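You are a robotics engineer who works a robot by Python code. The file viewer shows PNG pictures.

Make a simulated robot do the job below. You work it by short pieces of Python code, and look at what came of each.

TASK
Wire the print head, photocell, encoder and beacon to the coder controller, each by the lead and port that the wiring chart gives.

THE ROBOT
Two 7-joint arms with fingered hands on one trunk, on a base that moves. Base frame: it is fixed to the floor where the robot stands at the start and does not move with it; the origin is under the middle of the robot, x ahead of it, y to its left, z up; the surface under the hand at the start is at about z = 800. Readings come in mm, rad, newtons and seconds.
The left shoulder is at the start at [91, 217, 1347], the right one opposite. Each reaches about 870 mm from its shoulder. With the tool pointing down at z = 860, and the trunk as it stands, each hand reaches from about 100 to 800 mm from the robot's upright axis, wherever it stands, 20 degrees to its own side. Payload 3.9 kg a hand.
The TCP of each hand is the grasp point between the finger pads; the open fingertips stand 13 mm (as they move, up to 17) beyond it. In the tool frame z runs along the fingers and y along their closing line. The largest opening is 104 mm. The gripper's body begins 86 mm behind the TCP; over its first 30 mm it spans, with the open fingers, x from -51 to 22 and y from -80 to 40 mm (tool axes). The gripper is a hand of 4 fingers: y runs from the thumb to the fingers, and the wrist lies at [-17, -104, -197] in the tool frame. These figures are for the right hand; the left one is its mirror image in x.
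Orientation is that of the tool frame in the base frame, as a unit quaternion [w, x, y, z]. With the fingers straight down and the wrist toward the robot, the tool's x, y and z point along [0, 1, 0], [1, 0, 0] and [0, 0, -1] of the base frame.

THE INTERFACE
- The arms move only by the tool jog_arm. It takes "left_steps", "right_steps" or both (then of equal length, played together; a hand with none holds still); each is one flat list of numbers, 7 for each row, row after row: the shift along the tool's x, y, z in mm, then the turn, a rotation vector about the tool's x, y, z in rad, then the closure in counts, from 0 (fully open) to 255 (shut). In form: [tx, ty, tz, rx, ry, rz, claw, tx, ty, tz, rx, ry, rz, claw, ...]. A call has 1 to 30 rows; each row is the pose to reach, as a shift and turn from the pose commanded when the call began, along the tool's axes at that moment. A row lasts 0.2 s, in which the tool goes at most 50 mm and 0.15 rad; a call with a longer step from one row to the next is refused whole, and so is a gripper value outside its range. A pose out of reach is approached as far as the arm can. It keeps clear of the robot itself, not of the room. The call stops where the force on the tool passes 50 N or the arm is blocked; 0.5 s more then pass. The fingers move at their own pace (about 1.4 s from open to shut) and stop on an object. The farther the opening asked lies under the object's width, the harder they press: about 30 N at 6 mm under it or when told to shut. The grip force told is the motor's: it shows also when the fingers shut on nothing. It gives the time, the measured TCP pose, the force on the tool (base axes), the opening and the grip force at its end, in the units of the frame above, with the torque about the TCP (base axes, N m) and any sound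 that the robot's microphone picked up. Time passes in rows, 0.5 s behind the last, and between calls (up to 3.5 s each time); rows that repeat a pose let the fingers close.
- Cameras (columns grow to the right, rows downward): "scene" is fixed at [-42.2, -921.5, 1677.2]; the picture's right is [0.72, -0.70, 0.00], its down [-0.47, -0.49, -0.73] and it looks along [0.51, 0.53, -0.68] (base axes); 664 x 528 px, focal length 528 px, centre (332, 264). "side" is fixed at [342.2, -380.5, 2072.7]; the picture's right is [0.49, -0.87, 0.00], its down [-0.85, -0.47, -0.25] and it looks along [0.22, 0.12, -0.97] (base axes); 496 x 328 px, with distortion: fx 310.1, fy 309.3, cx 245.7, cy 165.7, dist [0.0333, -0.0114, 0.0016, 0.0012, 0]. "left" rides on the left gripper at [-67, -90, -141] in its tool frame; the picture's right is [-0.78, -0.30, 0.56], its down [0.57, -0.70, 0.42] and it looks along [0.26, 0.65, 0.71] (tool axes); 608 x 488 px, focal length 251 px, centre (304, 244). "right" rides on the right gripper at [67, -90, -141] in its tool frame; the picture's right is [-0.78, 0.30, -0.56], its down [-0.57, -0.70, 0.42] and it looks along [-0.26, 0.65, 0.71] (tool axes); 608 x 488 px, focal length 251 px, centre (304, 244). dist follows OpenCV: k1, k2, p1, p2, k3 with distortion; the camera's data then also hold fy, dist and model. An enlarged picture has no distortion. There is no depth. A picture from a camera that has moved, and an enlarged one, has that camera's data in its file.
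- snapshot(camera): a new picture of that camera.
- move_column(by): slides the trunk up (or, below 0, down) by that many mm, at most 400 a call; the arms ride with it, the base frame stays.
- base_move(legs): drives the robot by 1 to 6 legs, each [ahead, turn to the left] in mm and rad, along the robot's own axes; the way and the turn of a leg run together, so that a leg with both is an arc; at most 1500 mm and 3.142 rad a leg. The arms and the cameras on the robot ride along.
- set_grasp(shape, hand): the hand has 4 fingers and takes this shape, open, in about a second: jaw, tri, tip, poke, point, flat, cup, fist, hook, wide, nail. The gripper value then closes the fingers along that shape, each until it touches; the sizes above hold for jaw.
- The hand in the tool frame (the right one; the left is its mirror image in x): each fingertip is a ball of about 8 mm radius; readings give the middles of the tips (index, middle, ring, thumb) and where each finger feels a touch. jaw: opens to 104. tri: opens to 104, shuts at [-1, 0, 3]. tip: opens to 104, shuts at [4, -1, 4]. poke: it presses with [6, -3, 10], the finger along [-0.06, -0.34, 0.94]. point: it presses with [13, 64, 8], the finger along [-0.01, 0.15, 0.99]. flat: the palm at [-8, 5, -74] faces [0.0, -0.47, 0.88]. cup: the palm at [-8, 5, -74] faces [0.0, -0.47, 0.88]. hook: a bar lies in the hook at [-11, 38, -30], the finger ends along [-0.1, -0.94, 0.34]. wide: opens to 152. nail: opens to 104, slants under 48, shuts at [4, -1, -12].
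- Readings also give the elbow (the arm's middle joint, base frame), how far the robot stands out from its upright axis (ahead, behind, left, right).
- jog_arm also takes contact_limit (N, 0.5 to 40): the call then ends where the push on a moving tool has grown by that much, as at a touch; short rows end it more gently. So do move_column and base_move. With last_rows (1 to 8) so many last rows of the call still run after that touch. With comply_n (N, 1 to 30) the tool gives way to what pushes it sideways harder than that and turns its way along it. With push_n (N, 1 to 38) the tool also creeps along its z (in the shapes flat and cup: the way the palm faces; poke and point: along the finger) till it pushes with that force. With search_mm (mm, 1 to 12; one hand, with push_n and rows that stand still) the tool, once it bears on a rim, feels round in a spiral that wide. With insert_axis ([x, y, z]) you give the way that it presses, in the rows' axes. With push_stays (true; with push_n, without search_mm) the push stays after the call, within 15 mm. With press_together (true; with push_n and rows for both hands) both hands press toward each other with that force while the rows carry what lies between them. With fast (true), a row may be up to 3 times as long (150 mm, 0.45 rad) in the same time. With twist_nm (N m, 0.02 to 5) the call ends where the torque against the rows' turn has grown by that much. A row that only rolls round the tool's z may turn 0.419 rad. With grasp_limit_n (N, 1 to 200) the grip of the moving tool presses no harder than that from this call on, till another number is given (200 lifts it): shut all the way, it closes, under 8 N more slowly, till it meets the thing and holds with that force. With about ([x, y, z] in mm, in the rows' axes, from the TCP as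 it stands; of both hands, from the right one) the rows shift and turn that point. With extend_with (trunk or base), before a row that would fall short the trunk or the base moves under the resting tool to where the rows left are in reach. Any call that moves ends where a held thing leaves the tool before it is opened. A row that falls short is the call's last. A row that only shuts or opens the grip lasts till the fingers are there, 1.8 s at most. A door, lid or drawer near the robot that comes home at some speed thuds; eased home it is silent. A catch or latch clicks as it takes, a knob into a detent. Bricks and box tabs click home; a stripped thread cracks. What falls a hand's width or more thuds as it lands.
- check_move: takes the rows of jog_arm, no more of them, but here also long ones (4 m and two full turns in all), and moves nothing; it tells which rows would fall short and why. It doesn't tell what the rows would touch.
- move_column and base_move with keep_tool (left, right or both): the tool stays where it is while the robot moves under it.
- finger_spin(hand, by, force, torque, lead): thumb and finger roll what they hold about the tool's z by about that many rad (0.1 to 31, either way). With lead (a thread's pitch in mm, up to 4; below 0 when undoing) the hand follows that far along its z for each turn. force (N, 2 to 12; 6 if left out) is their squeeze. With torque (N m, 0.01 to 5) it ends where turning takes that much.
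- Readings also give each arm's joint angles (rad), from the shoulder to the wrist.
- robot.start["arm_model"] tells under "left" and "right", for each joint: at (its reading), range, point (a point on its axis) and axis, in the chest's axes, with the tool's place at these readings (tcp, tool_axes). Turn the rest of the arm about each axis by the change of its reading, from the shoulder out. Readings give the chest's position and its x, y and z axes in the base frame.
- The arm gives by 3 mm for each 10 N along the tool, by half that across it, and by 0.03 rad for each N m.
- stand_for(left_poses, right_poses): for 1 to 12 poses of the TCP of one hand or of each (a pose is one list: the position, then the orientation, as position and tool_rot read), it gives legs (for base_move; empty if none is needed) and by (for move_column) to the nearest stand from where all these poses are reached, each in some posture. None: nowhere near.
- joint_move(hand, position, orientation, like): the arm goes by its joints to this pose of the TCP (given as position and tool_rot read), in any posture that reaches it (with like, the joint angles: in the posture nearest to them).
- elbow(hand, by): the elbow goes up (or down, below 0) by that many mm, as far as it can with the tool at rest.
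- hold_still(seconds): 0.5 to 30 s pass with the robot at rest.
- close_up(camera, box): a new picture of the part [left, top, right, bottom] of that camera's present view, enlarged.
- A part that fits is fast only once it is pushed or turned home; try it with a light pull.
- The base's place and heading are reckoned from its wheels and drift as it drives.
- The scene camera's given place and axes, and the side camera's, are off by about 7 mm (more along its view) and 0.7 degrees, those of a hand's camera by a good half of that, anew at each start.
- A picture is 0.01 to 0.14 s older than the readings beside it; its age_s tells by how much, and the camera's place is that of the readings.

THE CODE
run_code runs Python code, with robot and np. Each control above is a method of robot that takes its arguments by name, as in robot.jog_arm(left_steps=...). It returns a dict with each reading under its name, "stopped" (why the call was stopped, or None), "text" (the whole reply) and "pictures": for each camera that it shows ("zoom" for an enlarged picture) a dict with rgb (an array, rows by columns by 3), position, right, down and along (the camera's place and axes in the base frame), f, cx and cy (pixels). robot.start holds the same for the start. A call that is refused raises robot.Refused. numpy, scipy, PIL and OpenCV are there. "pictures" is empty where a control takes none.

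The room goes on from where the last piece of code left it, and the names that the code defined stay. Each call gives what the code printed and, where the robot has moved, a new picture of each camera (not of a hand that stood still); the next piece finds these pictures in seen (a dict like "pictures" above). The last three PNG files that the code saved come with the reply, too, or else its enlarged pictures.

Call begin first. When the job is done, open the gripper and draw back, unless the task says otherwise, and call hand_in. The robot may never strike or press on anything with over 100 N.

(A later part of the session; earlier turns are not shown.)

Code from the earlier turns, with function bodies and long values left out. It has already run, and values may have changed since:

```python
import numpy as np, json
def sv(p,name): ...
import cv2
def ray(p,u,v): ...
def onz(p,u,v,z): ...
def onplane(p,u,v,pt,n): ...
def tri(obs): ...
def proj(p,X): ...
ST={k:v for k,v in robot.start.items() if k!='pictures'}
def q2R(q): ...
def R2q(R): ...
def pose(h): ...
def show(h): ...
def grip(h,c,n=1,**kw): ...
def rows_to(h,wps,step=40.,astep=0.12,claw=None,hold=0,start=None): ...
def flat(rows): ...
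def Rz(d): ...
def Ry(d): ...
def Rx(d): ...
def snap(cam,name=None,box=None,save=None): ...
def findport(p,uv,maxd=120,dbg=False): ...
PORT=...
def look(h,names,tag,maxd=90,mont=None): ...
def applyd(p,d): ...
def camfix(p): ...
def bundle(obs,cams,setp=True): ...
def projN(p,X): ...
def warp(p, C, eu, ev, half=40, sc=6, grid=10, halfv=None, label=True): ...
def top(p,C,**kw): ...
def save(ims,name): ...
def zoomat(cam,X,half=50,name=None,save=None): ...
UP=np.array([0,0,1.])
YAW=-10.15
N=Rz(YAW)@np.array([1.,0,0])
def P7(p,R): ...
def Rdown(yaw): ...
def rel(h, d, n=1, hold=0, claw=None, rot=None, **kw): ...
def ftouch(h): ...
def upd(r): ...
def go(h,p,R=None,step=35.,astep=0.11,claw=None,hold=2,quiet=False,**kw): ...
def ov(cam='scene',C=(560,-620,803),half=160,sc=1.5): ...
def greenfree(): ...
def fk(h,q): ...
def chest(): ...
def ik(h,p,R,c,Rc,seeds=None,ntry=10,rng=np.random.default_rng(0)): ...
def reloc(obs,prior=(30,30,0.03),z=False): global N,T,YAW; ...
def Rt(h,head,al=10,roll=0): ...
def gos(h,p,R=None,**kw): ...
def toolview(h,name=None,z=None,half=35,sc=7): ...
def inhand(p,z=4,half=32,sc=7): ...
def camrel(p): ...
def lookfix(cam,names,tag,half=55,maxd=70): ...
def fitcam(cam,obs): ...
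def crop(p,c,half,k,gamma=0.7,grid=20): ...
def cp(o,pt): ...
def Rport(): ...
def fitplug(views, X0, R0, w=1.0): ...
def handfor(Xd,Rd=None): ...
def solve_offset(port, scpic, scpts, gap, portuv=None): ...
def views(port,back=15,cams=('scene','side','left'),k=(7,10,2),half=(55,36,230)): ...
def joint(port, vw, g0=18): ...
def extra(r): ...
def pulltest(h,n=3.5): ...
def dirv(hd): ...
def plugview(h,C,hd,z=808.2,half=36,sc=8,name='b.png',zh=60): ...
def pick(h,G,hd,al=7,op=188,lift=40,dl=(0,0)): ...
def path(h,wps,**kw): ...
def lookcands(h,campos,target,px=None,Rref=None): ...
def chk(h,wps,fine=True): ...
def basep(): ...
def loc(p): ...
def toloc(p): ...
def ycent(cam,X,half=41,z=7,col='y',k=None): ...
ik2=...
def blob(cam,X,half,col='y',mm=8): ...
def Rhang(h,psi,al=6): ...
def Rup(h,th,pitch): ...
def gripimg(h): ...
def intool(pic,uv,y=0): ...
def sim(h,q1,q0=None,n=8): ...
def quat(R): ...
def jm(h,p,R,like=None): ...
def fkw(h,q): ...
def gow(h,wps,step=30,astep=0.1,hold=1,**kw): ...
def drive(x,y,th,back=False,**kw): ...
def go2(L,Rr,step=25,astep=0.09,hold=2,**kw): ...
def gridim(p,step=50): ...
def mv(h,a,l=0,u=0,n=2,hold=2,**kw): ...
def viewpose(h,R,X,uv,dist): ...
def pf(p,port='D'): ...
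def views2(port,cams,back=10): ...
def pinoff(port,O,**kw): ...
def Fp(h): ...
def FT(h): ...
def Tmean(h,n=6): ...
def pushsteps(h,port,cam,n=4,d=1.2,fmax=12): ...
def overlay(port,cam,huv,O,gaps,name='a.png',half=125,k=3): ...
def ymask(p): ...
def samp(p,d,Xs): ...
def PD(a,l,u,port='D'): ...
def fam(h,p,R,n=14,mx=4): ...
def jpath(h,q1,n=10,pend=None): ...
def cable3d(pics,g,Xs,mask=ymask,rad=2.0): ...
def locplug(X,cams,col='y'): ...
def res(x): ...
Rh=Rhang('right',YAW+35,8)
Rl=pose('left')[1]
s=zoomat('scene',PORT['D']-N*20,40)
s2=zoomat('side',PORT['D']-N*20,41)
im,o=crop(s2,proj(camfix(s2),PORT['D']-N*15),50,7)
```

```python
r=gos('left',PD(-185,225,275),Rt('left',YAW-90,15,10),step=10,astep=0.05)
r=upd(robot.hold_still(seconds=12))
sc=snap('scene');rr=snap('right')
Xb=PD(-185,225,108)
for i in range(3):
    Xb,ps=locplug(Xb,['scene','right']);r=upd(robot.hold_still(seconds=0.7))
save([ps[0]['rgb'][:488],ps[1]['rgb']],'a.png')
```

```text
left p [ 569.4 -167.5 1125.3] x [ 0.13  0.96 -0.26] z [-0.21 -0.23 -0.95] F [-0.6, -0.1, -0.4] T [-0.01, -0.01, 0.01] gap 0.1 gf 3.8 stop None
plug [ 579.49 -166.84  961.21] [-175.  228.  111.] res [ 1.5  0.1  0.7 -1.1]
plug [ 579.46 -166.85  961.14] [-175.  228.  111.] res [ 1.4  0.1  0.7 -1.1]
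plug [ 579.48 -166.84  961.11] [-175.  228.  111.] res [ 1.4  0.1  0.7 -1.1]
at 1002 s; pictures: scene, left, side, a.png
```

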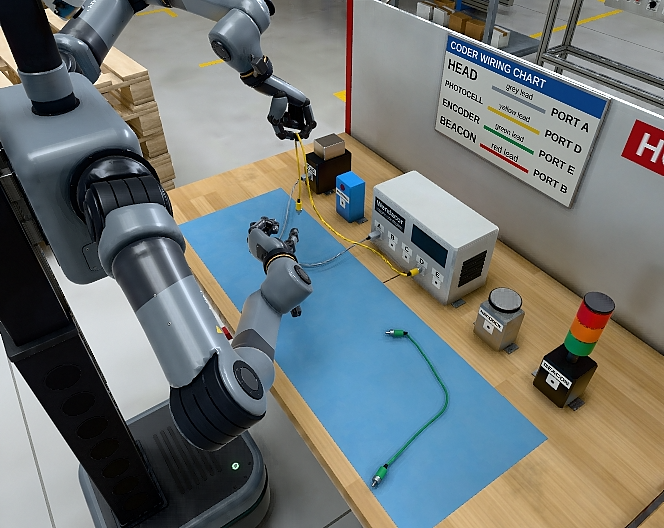

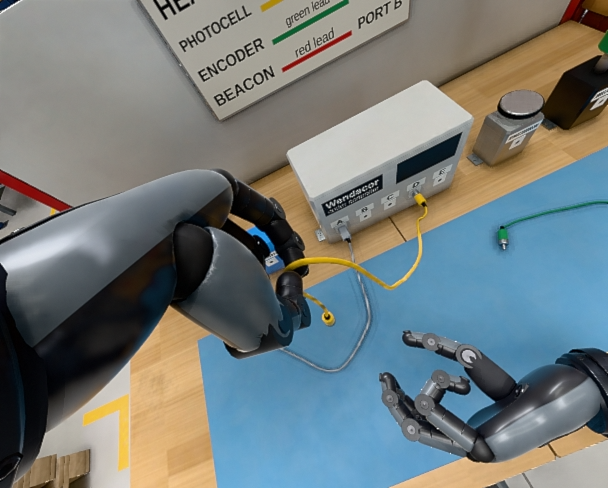

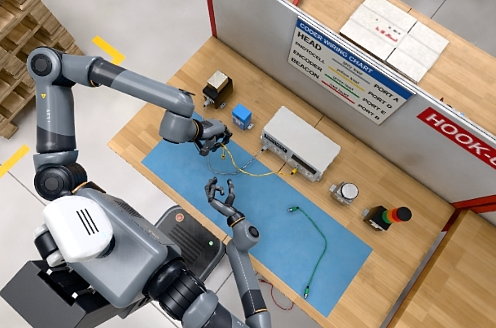

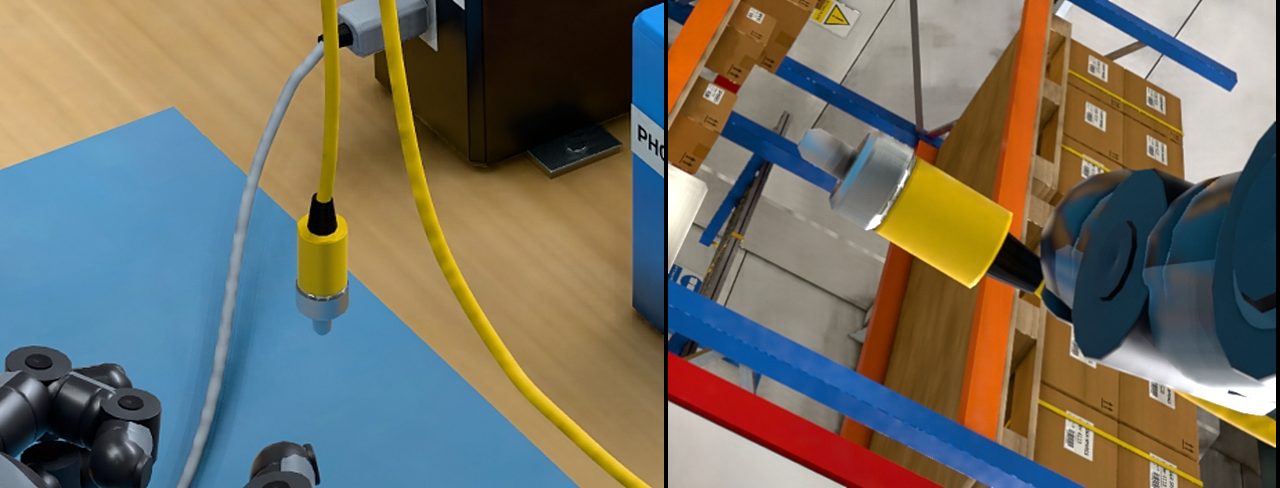

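```python
tb=np.array([-3.0,0,2.0]);pg=Xb-Rh@tb
r=gos('right',pg-dirv(YAW+35)*30,Rh,step=15,hold=2)
r=gos('right',pg,Rh,step=6,hold=3)
l=zoomat('left',Xb,45);gr=gripimg('right');save([gridim(l)],'a.png');save([gridim(gr)],'b.png')
```

```text
right p [ 550.1 -179.7  955. ] x [-0.12 -0.06 -0.99] z [ 0.9   0.42 -0.14] F [-0.3, 0.0, -0.3] T [0.0, -0.01, 0.01] gap 35.7 gf 0.0 stop None
right p [ 578.3 -167.6  959.5] x [-0.13 -0.06 -0.99] z [ 0.9   0.41 -0.14] F [1.1, -1.1, 0.0] T [0.0, -0.03, 0.02] gap 35.7 gf 0.0 stop None
at 1006 s; pictures: scene, right, side, a.png, b.png
```

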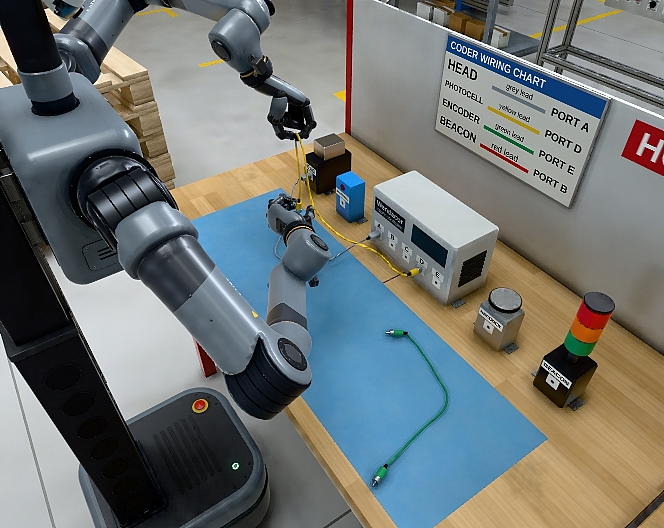

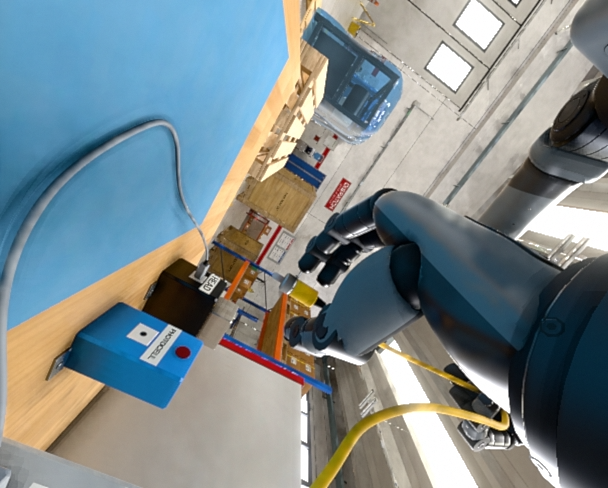

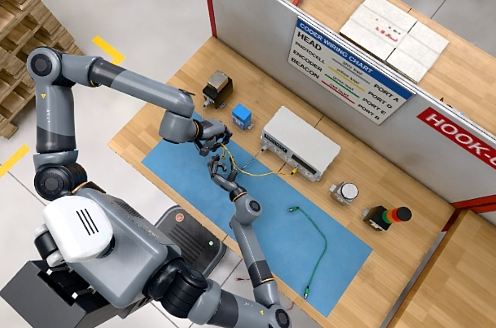

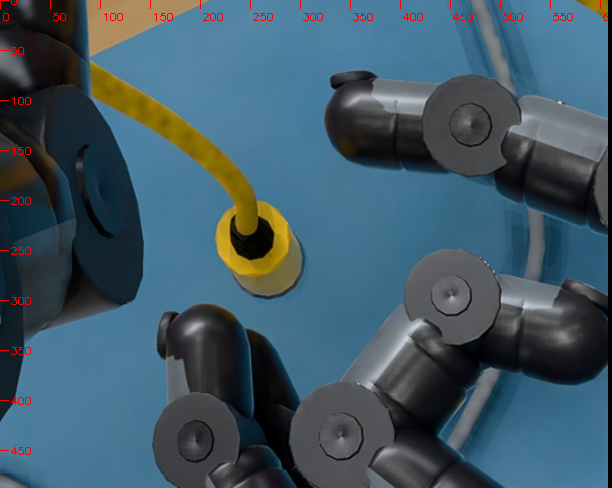

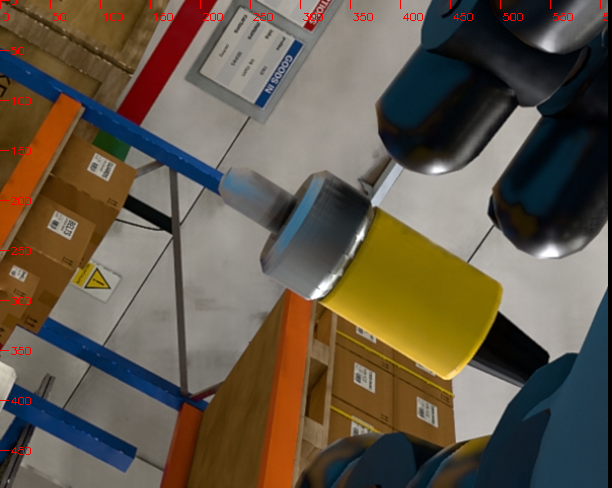

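```python
cf=intool(gr,(295,226),5);print(cf,intool(gr,(243,193),5))
p,R=pose('right')
r=rel('right',R@np.array([cf[0]-15.5,5,7.0]),n=3,hold=3)
l=zoomat('left',Xb,45);gr=gripimg('right');save([gridim(l)],'a.png');save([gridim(gr)],'b.png')
```

```text
[18.19  5.    9.96] [25.93  5.   10.31]
right p [ 582.6 -160.2  956.1] x [-0.13 -0.06 -0.99] z [ 0.9   0.41 -0.14] F [0.4, 0.9, 0.1] T [0.0, -0.02, -0.03] gap 35.7 gf 0.0 stop None
    right_mean force: [0.12, -0.26, -0.09]
at 1007 s; pictures: scene, right, side, a.png, b.png
```

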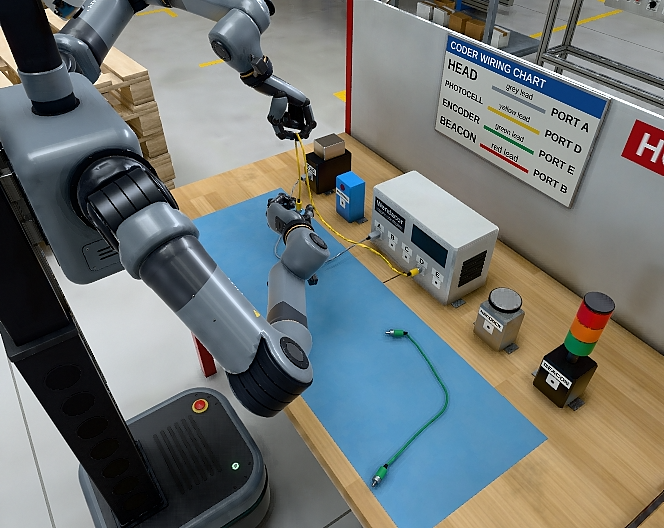

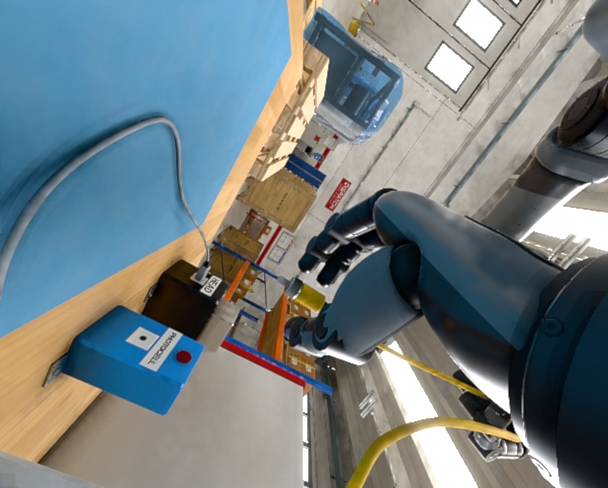

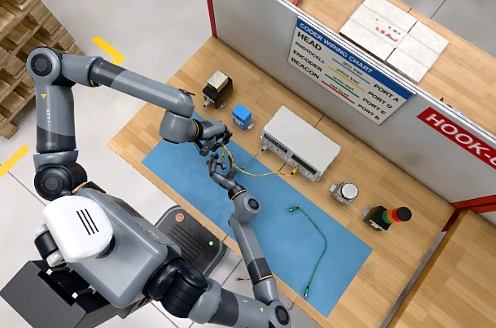

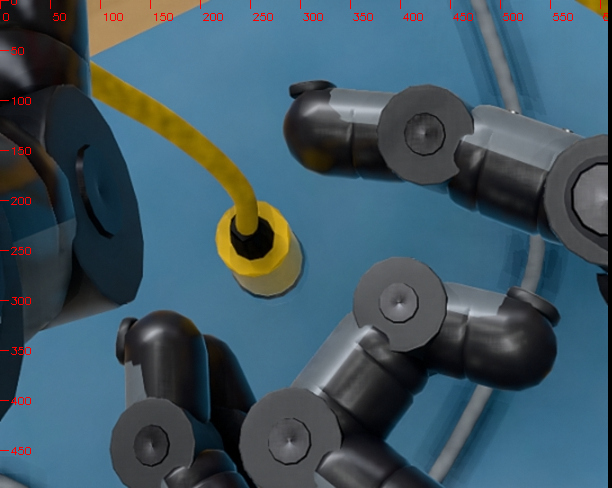

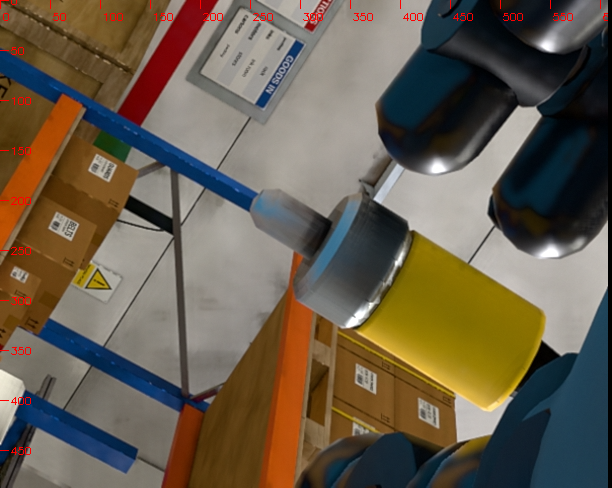

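```python
cf=intool(gr,(329,247),0);print(cf)
p,R=pose('right')
r=rel('right',R@np.array([cf[0]-15.8,0,0.7]),n=1,hold=2)
r=grip('right',255,n=4,grasp_limit_n=15);show('right');print(ST['right_fingertips'],ST['right_touch'])
l=zoomat('left',Xb,45);gr=gripimg('right');save([gridim(l),gridim(gr)],'a.png')
r=gos('left',PD(-120,275,185),Rt('left',YAW-90,15,0),step=15,contact_limit=3)
r=grip('left',40,n=3);show('left')
```

```text
[15.65 -0.    1.33]
right p [ 582.6 -160.3  956.1] x [-0.13 -0.06 -0.99] z [ 0.9   0.41 -0.14] F [0.3, -0.3, 0.4] T [0.0, 0.02, -0.03] gap 35.7 gf 0.1 stop None
    right_mean force: [0.03, -0.37, 0.65]
right p [ 582.6 -160.2  956.1] x [-0.13 -0.06 -0.99] z [ 0.9   0.41 -0.14] F [0.1, 0.0, 0.1] T [-0.02, -0.02, -0.03] gap 8.8 gf 14.8 stop None
[[8.2, 10.1, 3.4], [-10.3, 9.5, 2.6], [-29.7, -6.6, -61.5], [-0.2, -15.5, 1.9]] [[8.2, 5.1, 3.5], [-11.2, 4.0, 0.5], None, [-0.2, -8.6, 1.8]]
left p [ 641.8 -129.3 1036.1] x [ 0.17  0.95 -0.26] z [-0.05 -0.25 -0.97] F [0.1, -0.2, -0.3] T [0.01, 0.0, 0.01] gap 0.1 gf 4.0 stop None
left p [ 641.7 -129.5 1036.2] x [ 0.17  0.95 -0.26] z [-0.05 -0.25 -0.97] F [-0.7, -0.4, -0.3] T [0.01, -0.01, 0.02] gap 86.0 gf 0.0 stop None
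at 1017 s; pictures: scene, right, left, side, a.png
```

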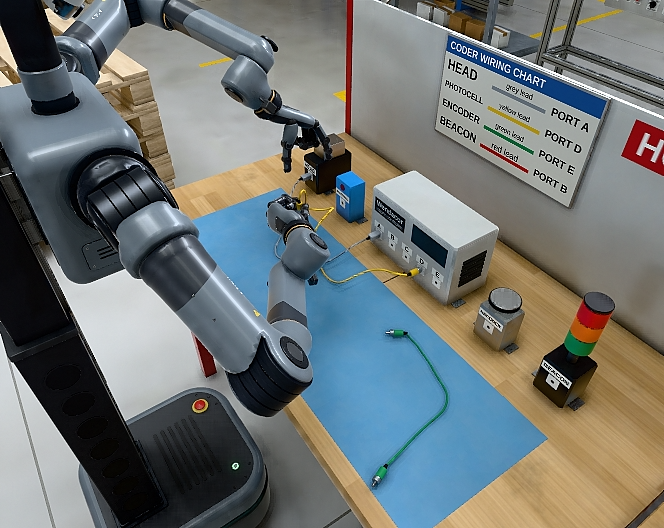

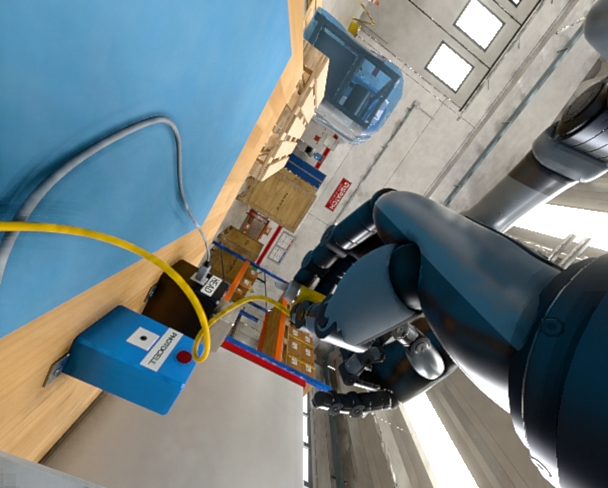

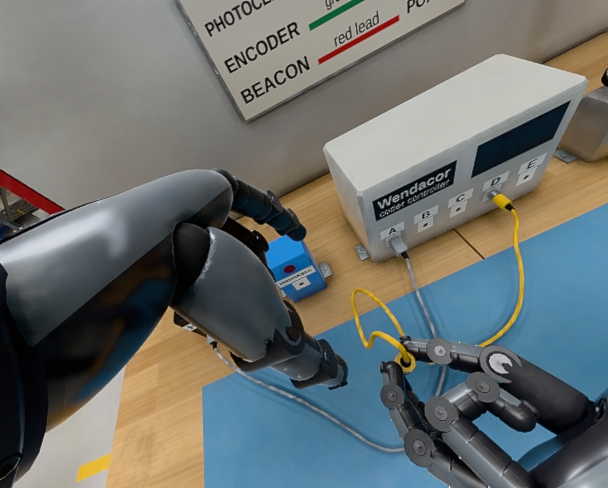

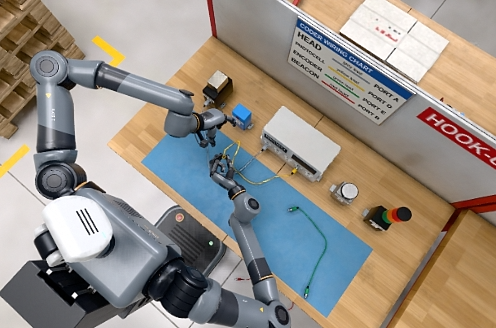

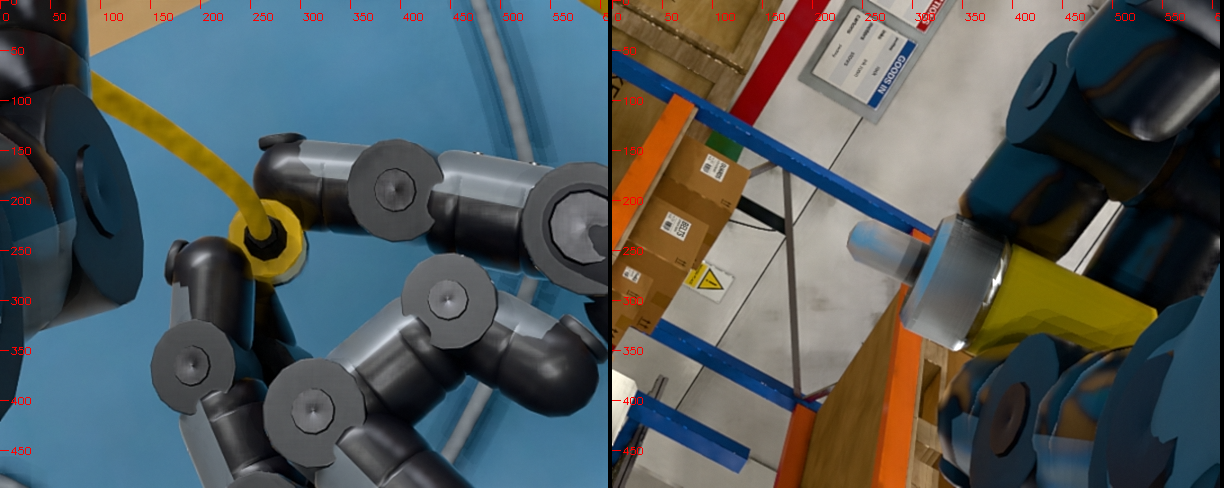

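```python
r=grip('left',200,n=1) if False else None
r=gos('left',PD(-130,400,230),pose('left')[1],step=25,contact_limit=3)
r=grip('left',255,n=1)
for th,pit in((-52,32),(-45,40),(-40,30)):
    R=Rup('left',YAW+th,pit);p,cam=viewpose('left',R,PORT['photo'],(380,215),410);print(th,pit,pf(p,'photo'),pf(cam,'photo'),chk('left',[(p,R)])[:90]);fam('left',p,R,mx=3)
print(ST['left_joint angles'],ST['right_joint angles'])
Rr=Rt('right',YAW,10,45);pr_=PD(-120,-40,60,'photo');fam('right',pr_,Rr)
```

```text
left p [ 652.8   -5.5 1079.4] x [ 0.17  0.95 -0.26] z [-0.05 -0.25 -0.97] F [0.1, -0.1, -0.5] T [0.03, 0.01, 0.01] gap 86.0 gf 0.0 stop None
-52 32 [-78. 235.  71.] [-223.  313.  143.] left hand would fall short: row 5, 6, 7, 8, 9, 10 (row 5: joint 7 at its end (1 is at the 
    0.0 [ 0.03  1.07 -0.1   1.75  2.07 -0.8  -1.13] 0.76 [ 106.  475. 1088.]
    0.0 [ 0.18  1.3  -0.65  1.53 -0.29  0.67  1.27] 0.98 [ 127.  494. 1139.]
    0.0 [ 0.87  1.56 -1.61  1.72  0.54  0.63  0.69] 0.79 [ 174.  498. 1240.]
-45 40 [-111.  229.   38.] [-271.  295.   88.] every row is in reach
    0.0 [-0.08  0.34  0.33  1.48 -1.44  1.16  1.61] 0.74 [ 72. 330. 958.]
    0.0 [-0.05  1.28 -0.62  1.71  0.16  0.54  0.78] 0.81 [  84.  495. 1128.]
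    0.0 [-0.17  0.91 -0.22  1.55 -0.64  0.7   1.31] 0.96 [  55.  448. 1045.]
-40 30 [-123.  212.   79.] [-280.  256.  156.] every row is in reach
    0.0 [-0.2   1.31 -0.35  1.87 -0.45  0.32  1.44] 0.64 [  61.  500. 1142.]
    0.0 [-0.23  0.98 -0.07  1.78 -1.12  0.6   1.89] 0.74 [  42.  462. 1065.]
    0.0 [ 1.43  1.69 -2.05  1.85 -2.37 -0.44 -2.43] 0.49 [ 166.  492. 1304.]
[1.597, 1.634, -1.51, 2.145, -1.709, 0.831, -2.082] [0.216, 1.094, -1.004, 2.119, -0.089, 0.278, -0.7]
    0.0 [ 1.59  0.79 -1.79  1.66 -1.53  0.91 -0.27] 0.77 [ 359. -323. 1280.]
    0.0 [ 0.96  0.72 -1.03  1.68 -2.02  1.41 -0.39] 0.6 [ 322. -352. 1126.]
    0.79 [ 0.51  0.33 -0.75  1.94  0.58 -1.82  2.76] 0.19 [ 241. -282.  996.]
    1.15 [ 1.97  0.67 -2.2   2.04  1.51 -0.56 -2.9 ] 0.1 [ 353. -264. 1368.]
at 1026 s; pictures: scene, left, side
```

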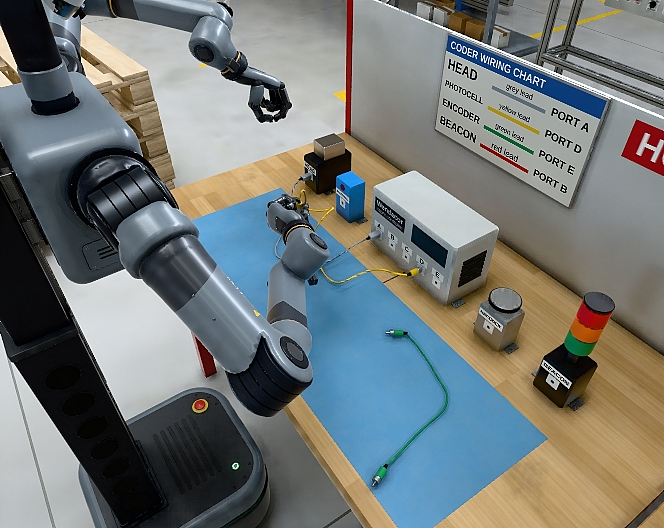

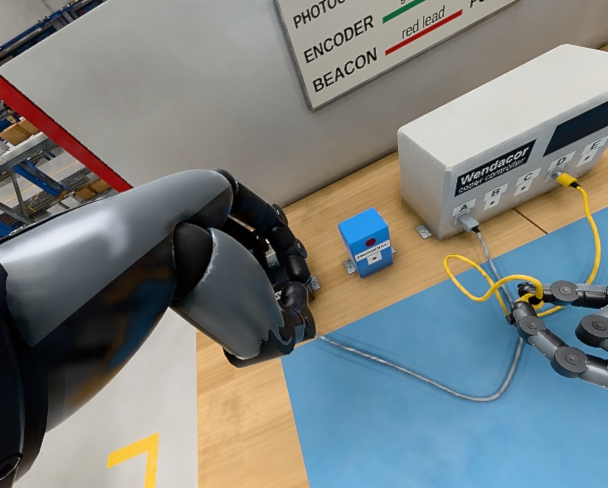

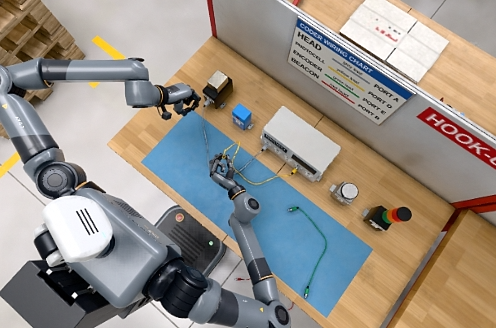

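```python
pr_=PD(-130,-40,70,'photo')
q1=min([o[1] for o in ik2('right',pr_,Rr,ntry=16)],key=lambda q:np.abs(q-[1.2,0.8,-1.4,1.66,-1.7,1.1,-0.35]).sum())
W=jpath('right',q1,n=8,pend=(pr_,Rr));print([pf(w[0],'photo').tolist() for w in W])
r=gow('right',W,step=25,astep=0.09,hold=2,contact_limit=4)
print(ST['right_touch'])
R=Rup('left',YAW-45,38);p,cam=viewpose('left',R,PORT['photo']+UP*15,(380,215),410);print(pf(p,'photo'),pf(cam,'photo'))
r=gos('left',p,R,step=30)
```

```text
[[-184.0, -41.0, 139.0], [-205.0, -10.0, 156.0], [-227.0, 12.0, 155.0], [-242.0, 23.0, 138.0], [-243.0, 22.0, 113.0], [-224.0, 9.0, 87.0], [-186.0, -13.0, 69.0], [-130.0, -40.0, 70.0]]
Traceback (most recent call last):
  File "code184", line 4, in <module>
    r=gow('right',W,step=25,astep=0.09,hold=2,contact_limit=4)
  File "code113", line 3, in gow
    assert len(rows)<=30,len(rows)
           ^^^^^^^^^^^^^
AssertionError: 34
at 1026 s; pictures: none, as the robot has not moved
```

```python
def gow(h,wps,step=30,astep=0.1,hold=1,**kw):
    wps=list(wps)
    while wps:
        k=len(wps)
        while k>1:
            rows=rows_to(h,wps[:k],step,astep,None,hold)
            if len(rows)<=30 and max(np.linalg.norm(r_[3:6]) for r_ in rows)<2.6 and np.abs(np.diff(np.array(rows)[:,3:6],axis=0)).max()<0.5: break
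            k-=1
        rows=rows_to(h,wps[:k],step,astep,None,hold if k==len(wps) else 0)
        t=robot.check_move(**{h+'_steps':flat(rows)})['text'].split('\n')[0]
        if not t.startswith('every'): raise RuntimeError(t)
        r=upd(robot.jog_arm(**{h+'_steps':flat(rows)},**kw));wps=wps[k:]
        if r['stopped']: show(h);raise RuntimeError(r['stopped'])
    show(h);print('   q',ST[h+'_joint angles'],extra(r));return r
r=gow('right',W,step=25,astep=0.09,hold=2)
print(ST['right_touch'])
R=Rup('left',YAW-45,38);p,cam=viewpose('left',R,PORT['photo']+UP*15,(380,215),410);print(pf(p,'photo'),pf(cam,'photo'))
r=gos('left',p,R,step=30)
```

```text
right p [ 632.1 -130.8  920.5] x [ 0.95 -0.3   0.13] z [ 0.3   0.65 -0.7 ] F [-0.4, 0.0, 0.0] T [-0.01, -0.02, 0.02] gap 7.8 gf 14.7 stop None
   q [1.738, 0.777, -1.939, 1.71, -1.429, 0.82, -0.243] ['time_s: 1033.8']
[[8.9, 4.7, 2.8], [-11.0, 4.4, 1.2], None, [0.3, -9.1, 1.4]]
[-110.  228.   61.] [-269.  292.  117.]
left p [701.5 127.9 913.4] x [0.82 0.58 0.  ] z [ 0.36 -0.51 -0.79] F [0.3, 0.2, -0.7] T [0.02, -0.01, -0.01] gap 0.2 gf 4.0 stop None
at 1037 s; pictures: scene, right, left, side
```

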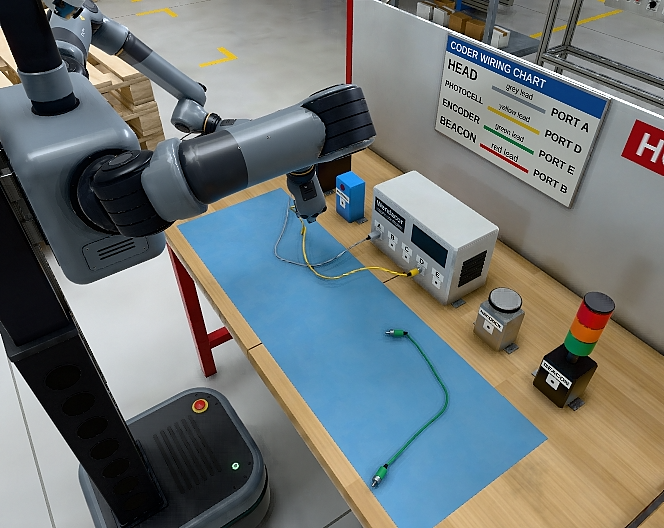

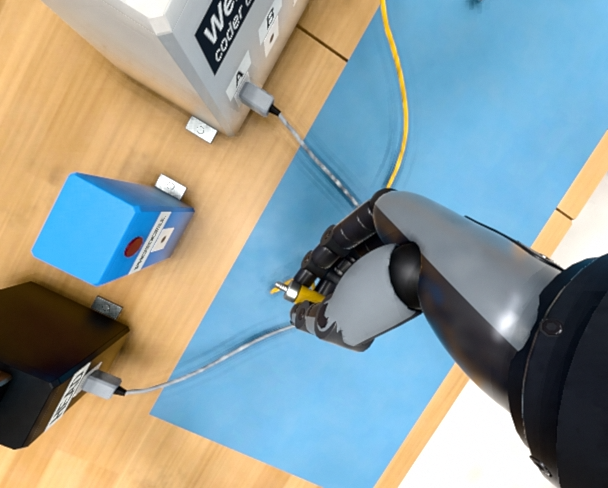

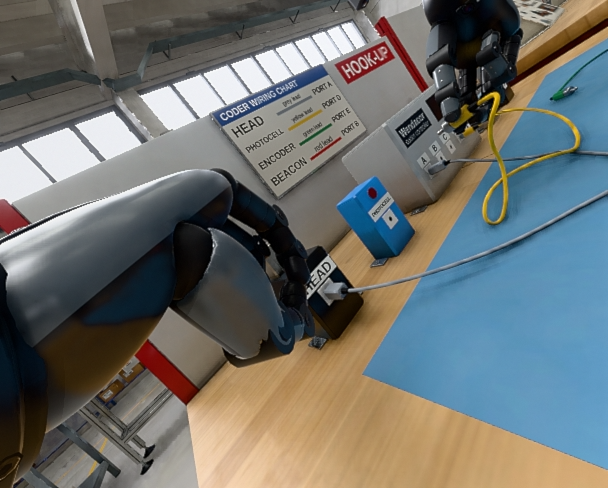

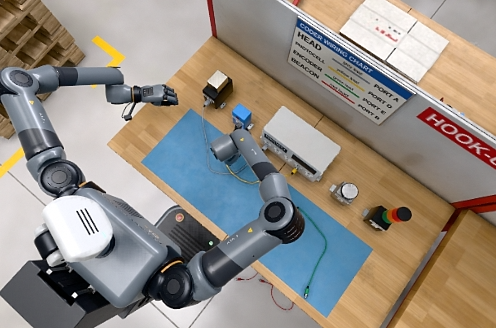

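```python
tr0=np.array([23.5,-2.5,5])
r=gos('right',PD(-42,0,0,'photo')-Rr@tr0,Rr,step=15,hold=3,contact_limit=4)
l=zoomat('left',PD(-45,0,0,'photo'),45,'left');gr=gripimg('right');s=zoomat('side',PD(-40,0,0,'photo'),41,'side')
im,ol=crop(l,(304,244),200,2,grid=50);save([im],'a.png');save([gridim(gr)],'b.png');im,os_=crop(s,(248,164),70,5);save([im],'c.png');print(ol,os_)
```

```text
right p [ 700.6 -107.5  851.3] x [ 0.95 -0.3   0.13] z [ 0.3   0.65 -0.7 ] F [-0.3, 0.8, -0.4] T [0.01, 0.0, 0.0] gap 7.8 gf 14.7 stop None
(104, 84, 2) (178, 108, 5)
at 1042 s; pictures: scene, right, side, a.png, b.png, c.png
```

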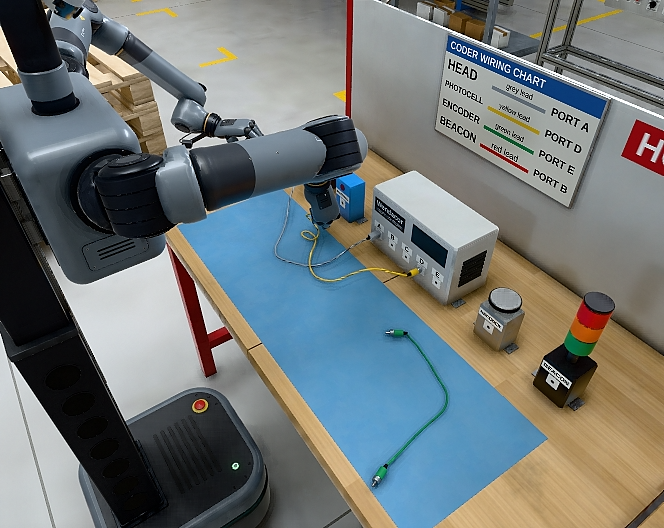

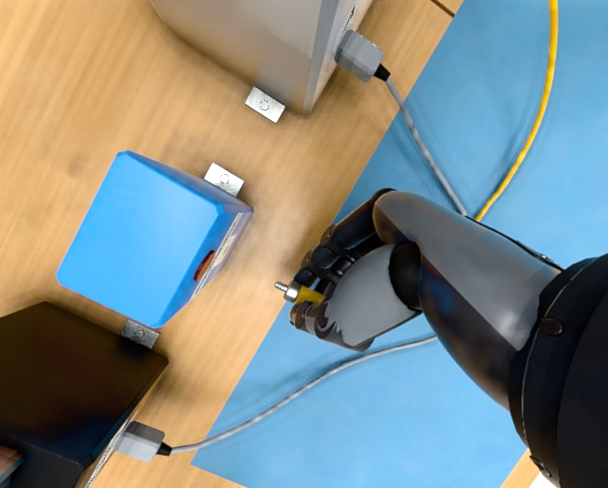

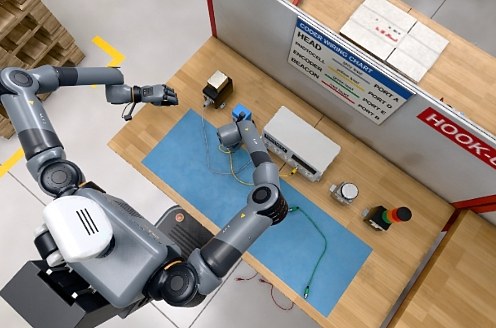

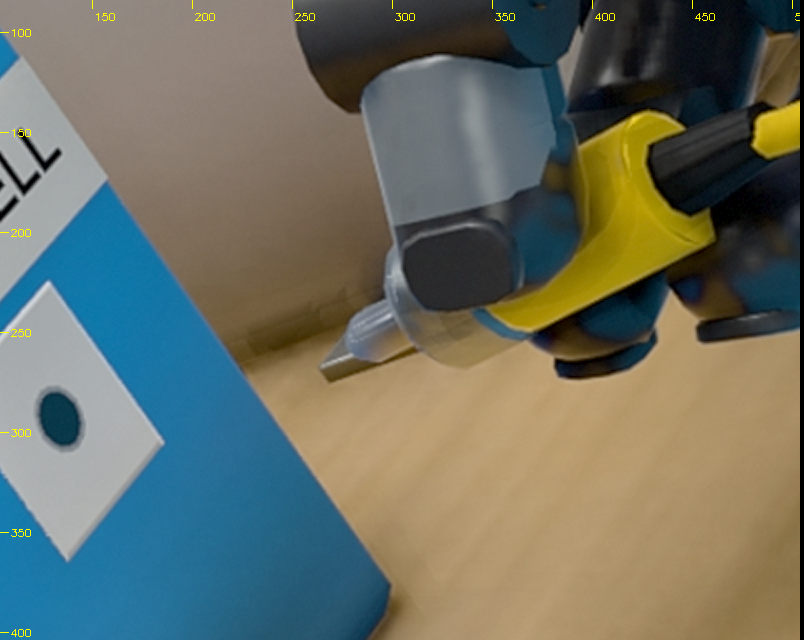

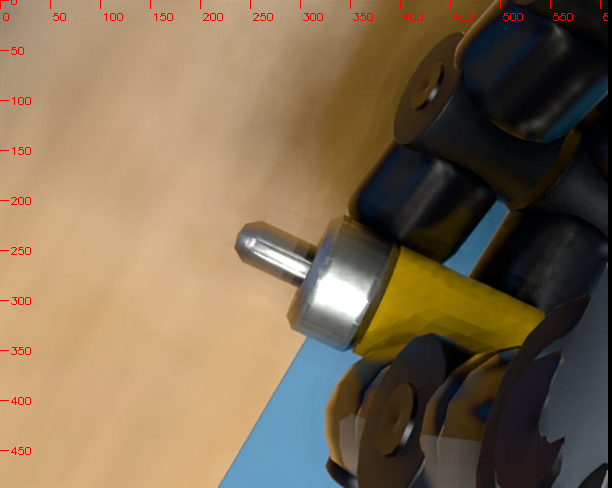

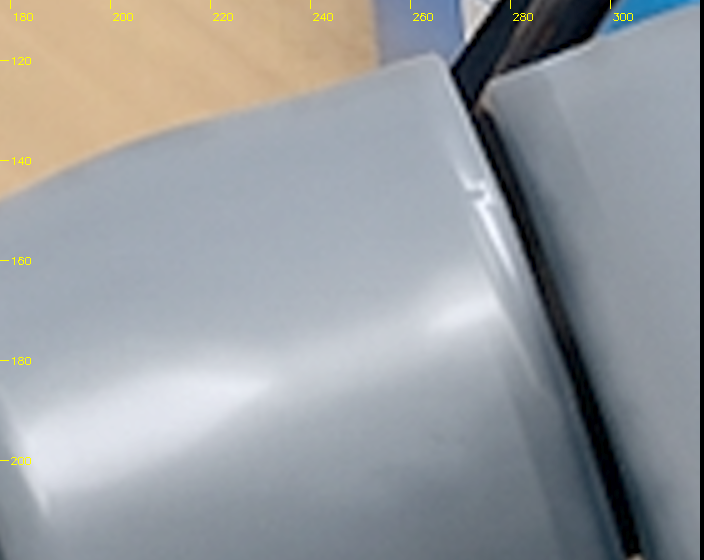

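```python
def plane(p,u1,u2):
    q=camfix(p);n=np.cross(ray(q,*u1)[1],ray(q,*u2)[1]);return n/np.linalg.norm(n)
def plugdir(*pl):
    a=np.linalg.svd(np.array(pl))[2][-1];a=a*np.sign(a@N);a=Rport().T@a;print('dir (ahead,left,up)',a.round(3),'deg left,up',np.degrees(a[1:]).round(1));return a
a=plugdir(plane(l,cp(ol,(370,337)),cp(ol,(668,180))),plane(gr,(257,243),(514,361)))
print('in tool',pose('right')[1].T@Rport()@a)
z=zoomat('right',PORT['photo'],50,'rport');save([gridim(z)],'a.png');print(proj(camfix(z),PORT['photo']))
```

```text
dir (ahead,left,up) [ 0.99  0.09 -0.1 ] deg left,up [ 4.9 -5.7]
in tool [0.95 0.01 0.31]
[304.3  243.37]
at 1042 s; pictures: a.png
```

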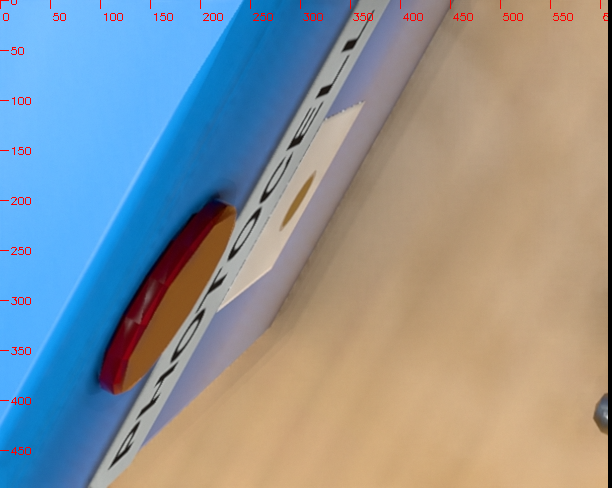

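```python
def align(h,a,about):
    rot=Rport()@np.cross(a,[1,0,0]);return rel(h,[0,0,0],n=max(2,int(np.linalg.norm(rot)/0.03)),hold=3,rot=rot,about=about)
r=align('right',a,[23,-2,9])
r=mv('right',8,n=2,hold=3)
def views3(port,cams,back=18):
    O={};ims=[]
    for cam in cams:
        X=PORT[port]-N*back
        p=zoomat(cam,X,{'scene':55,'side':41}.get(cam,50),cam)
        k,hh={'scene':(7,55),'side':(10,36)}.get(cam,(2,200))
        if cam in('left','right'):
            q=camfix(p);dist=np.linalg.norm(q['position']-X)
            k,hh=(3,130) if dist>330 else ((2,200) if dist>230 else (1.5,280))
        if k==1.5: im=cv2.resize(gridim(p),None,fx=1.5,fy=1.5,interpolation=cv2.INTER_CUBIC);o=(0,0,1.5)
        else: im,o=crop(p,proj(camfix(p),X),hh,k,grid=20 if k>3 else 50)
        O[cam]=o;ims.append(im)
    for im,nm in zip(ims,'abc'): save([im],nm+'.png')
    print(O);return O
O=views3('photo',('left','right'))
```

```text
right p [ 701.4 -104.2  847.5] x [ 0.9  -0.38  0.22] z [ 0.42  0.61 -0.67] F [-0.4, -0.3, 0.1] T [0.04, -0.02, -0.03] gap 7.8 gf 15.4 stop None
    right_mean force: [0.16, -0.06, -0.07]
    right_touch: [[7.9, 5.2, 4.4], [-11.1, 3.7, 2.9], -, [0.6, -9.0, 2.4]]
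right p [ 708.5 -106.8  847.9] x [ 0.9  -0.38  0.22] z [ 0.42  0.61 -0.67] F [-0.4, -0.3, -1.0] T [0.03, -0.05, -0.01] gap 7.8 gf 15.4 stop None
    right_mean force: [0.02, -0.1, -0.06]
    right_touch: [[8.0, 4.7, 3.6], [-10.6, 4.0, 2.1], -, [-0.4, -9.2, 2.0]]
{'left': (173, 141, 3), 'right': (0, 0, 1.5)}
at 1045 s; pictures: scene, right, side, a.png, b.png
```

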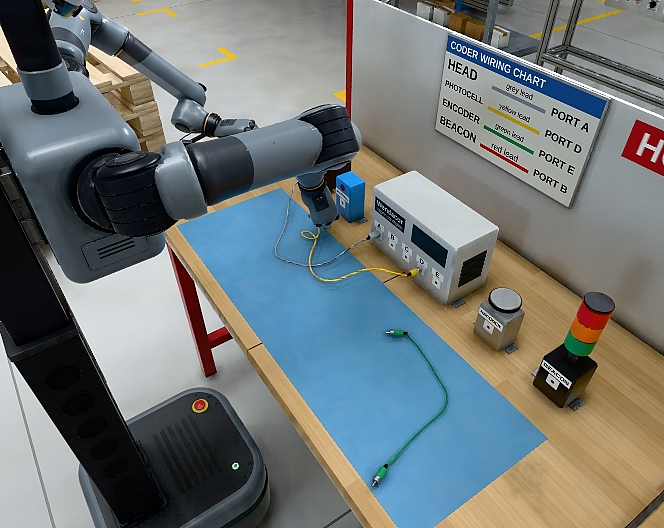

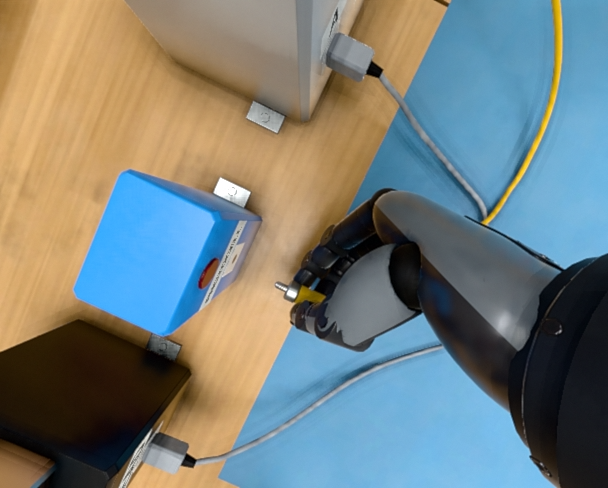

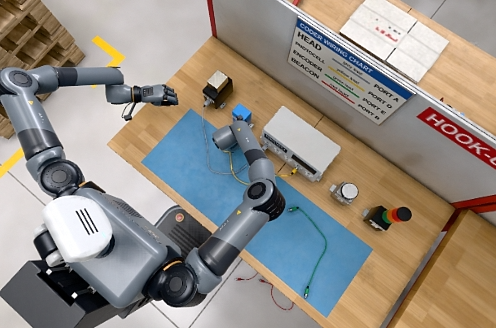

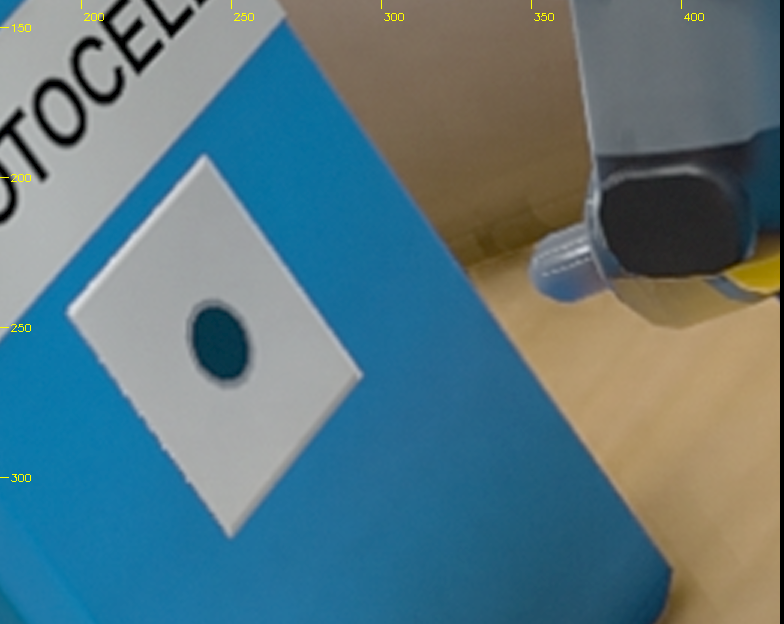

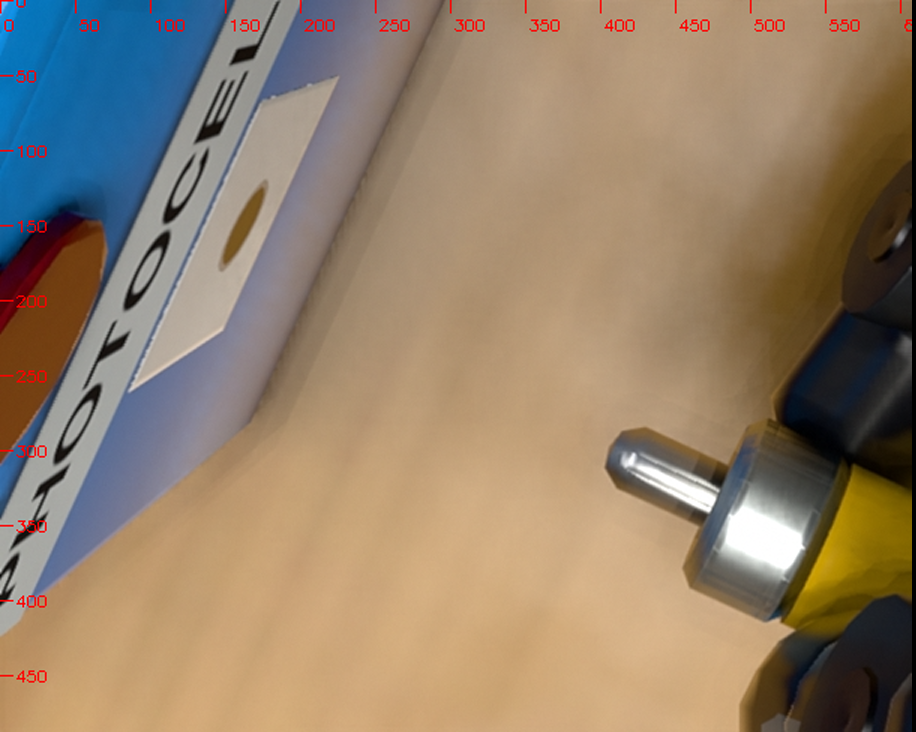

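```python
x=pinoff('photo',O,left=((220,343),(564,268)),right=((244,226),(640,461)))
r=mv('right',-x[0]-14,-x[1],-x[2],n=4,hold=3)
O=views3('photo',('left','right'),back=10)
```

```text
ahead,left,up [-35.84   4.55  -2.11] res [ 1.2 -0.6 -1.6  0.3]
right p [ 729.7 -114.5  850.5] x [ 0.9  -0.38  0.22] z [ 0.42  0.61 -0.67] F [-1.0, 0.0, -0.1] T [0.01, -0.01, 0.02] gap 7.8 gf 15.1 stop None
    right_mean force: [-0.19, 0.24, 0.4]
    right_touch: [[8.2, 5.4, 3.9], [-10.8, 4.0, 2.2], -, [0.4, -9.3, 2.2]]
{'left': (172, 139, 3), 'right': (0, 0, 1.5)}
at 1046 s; pictures: scene, right, side, a.png, b.png
```

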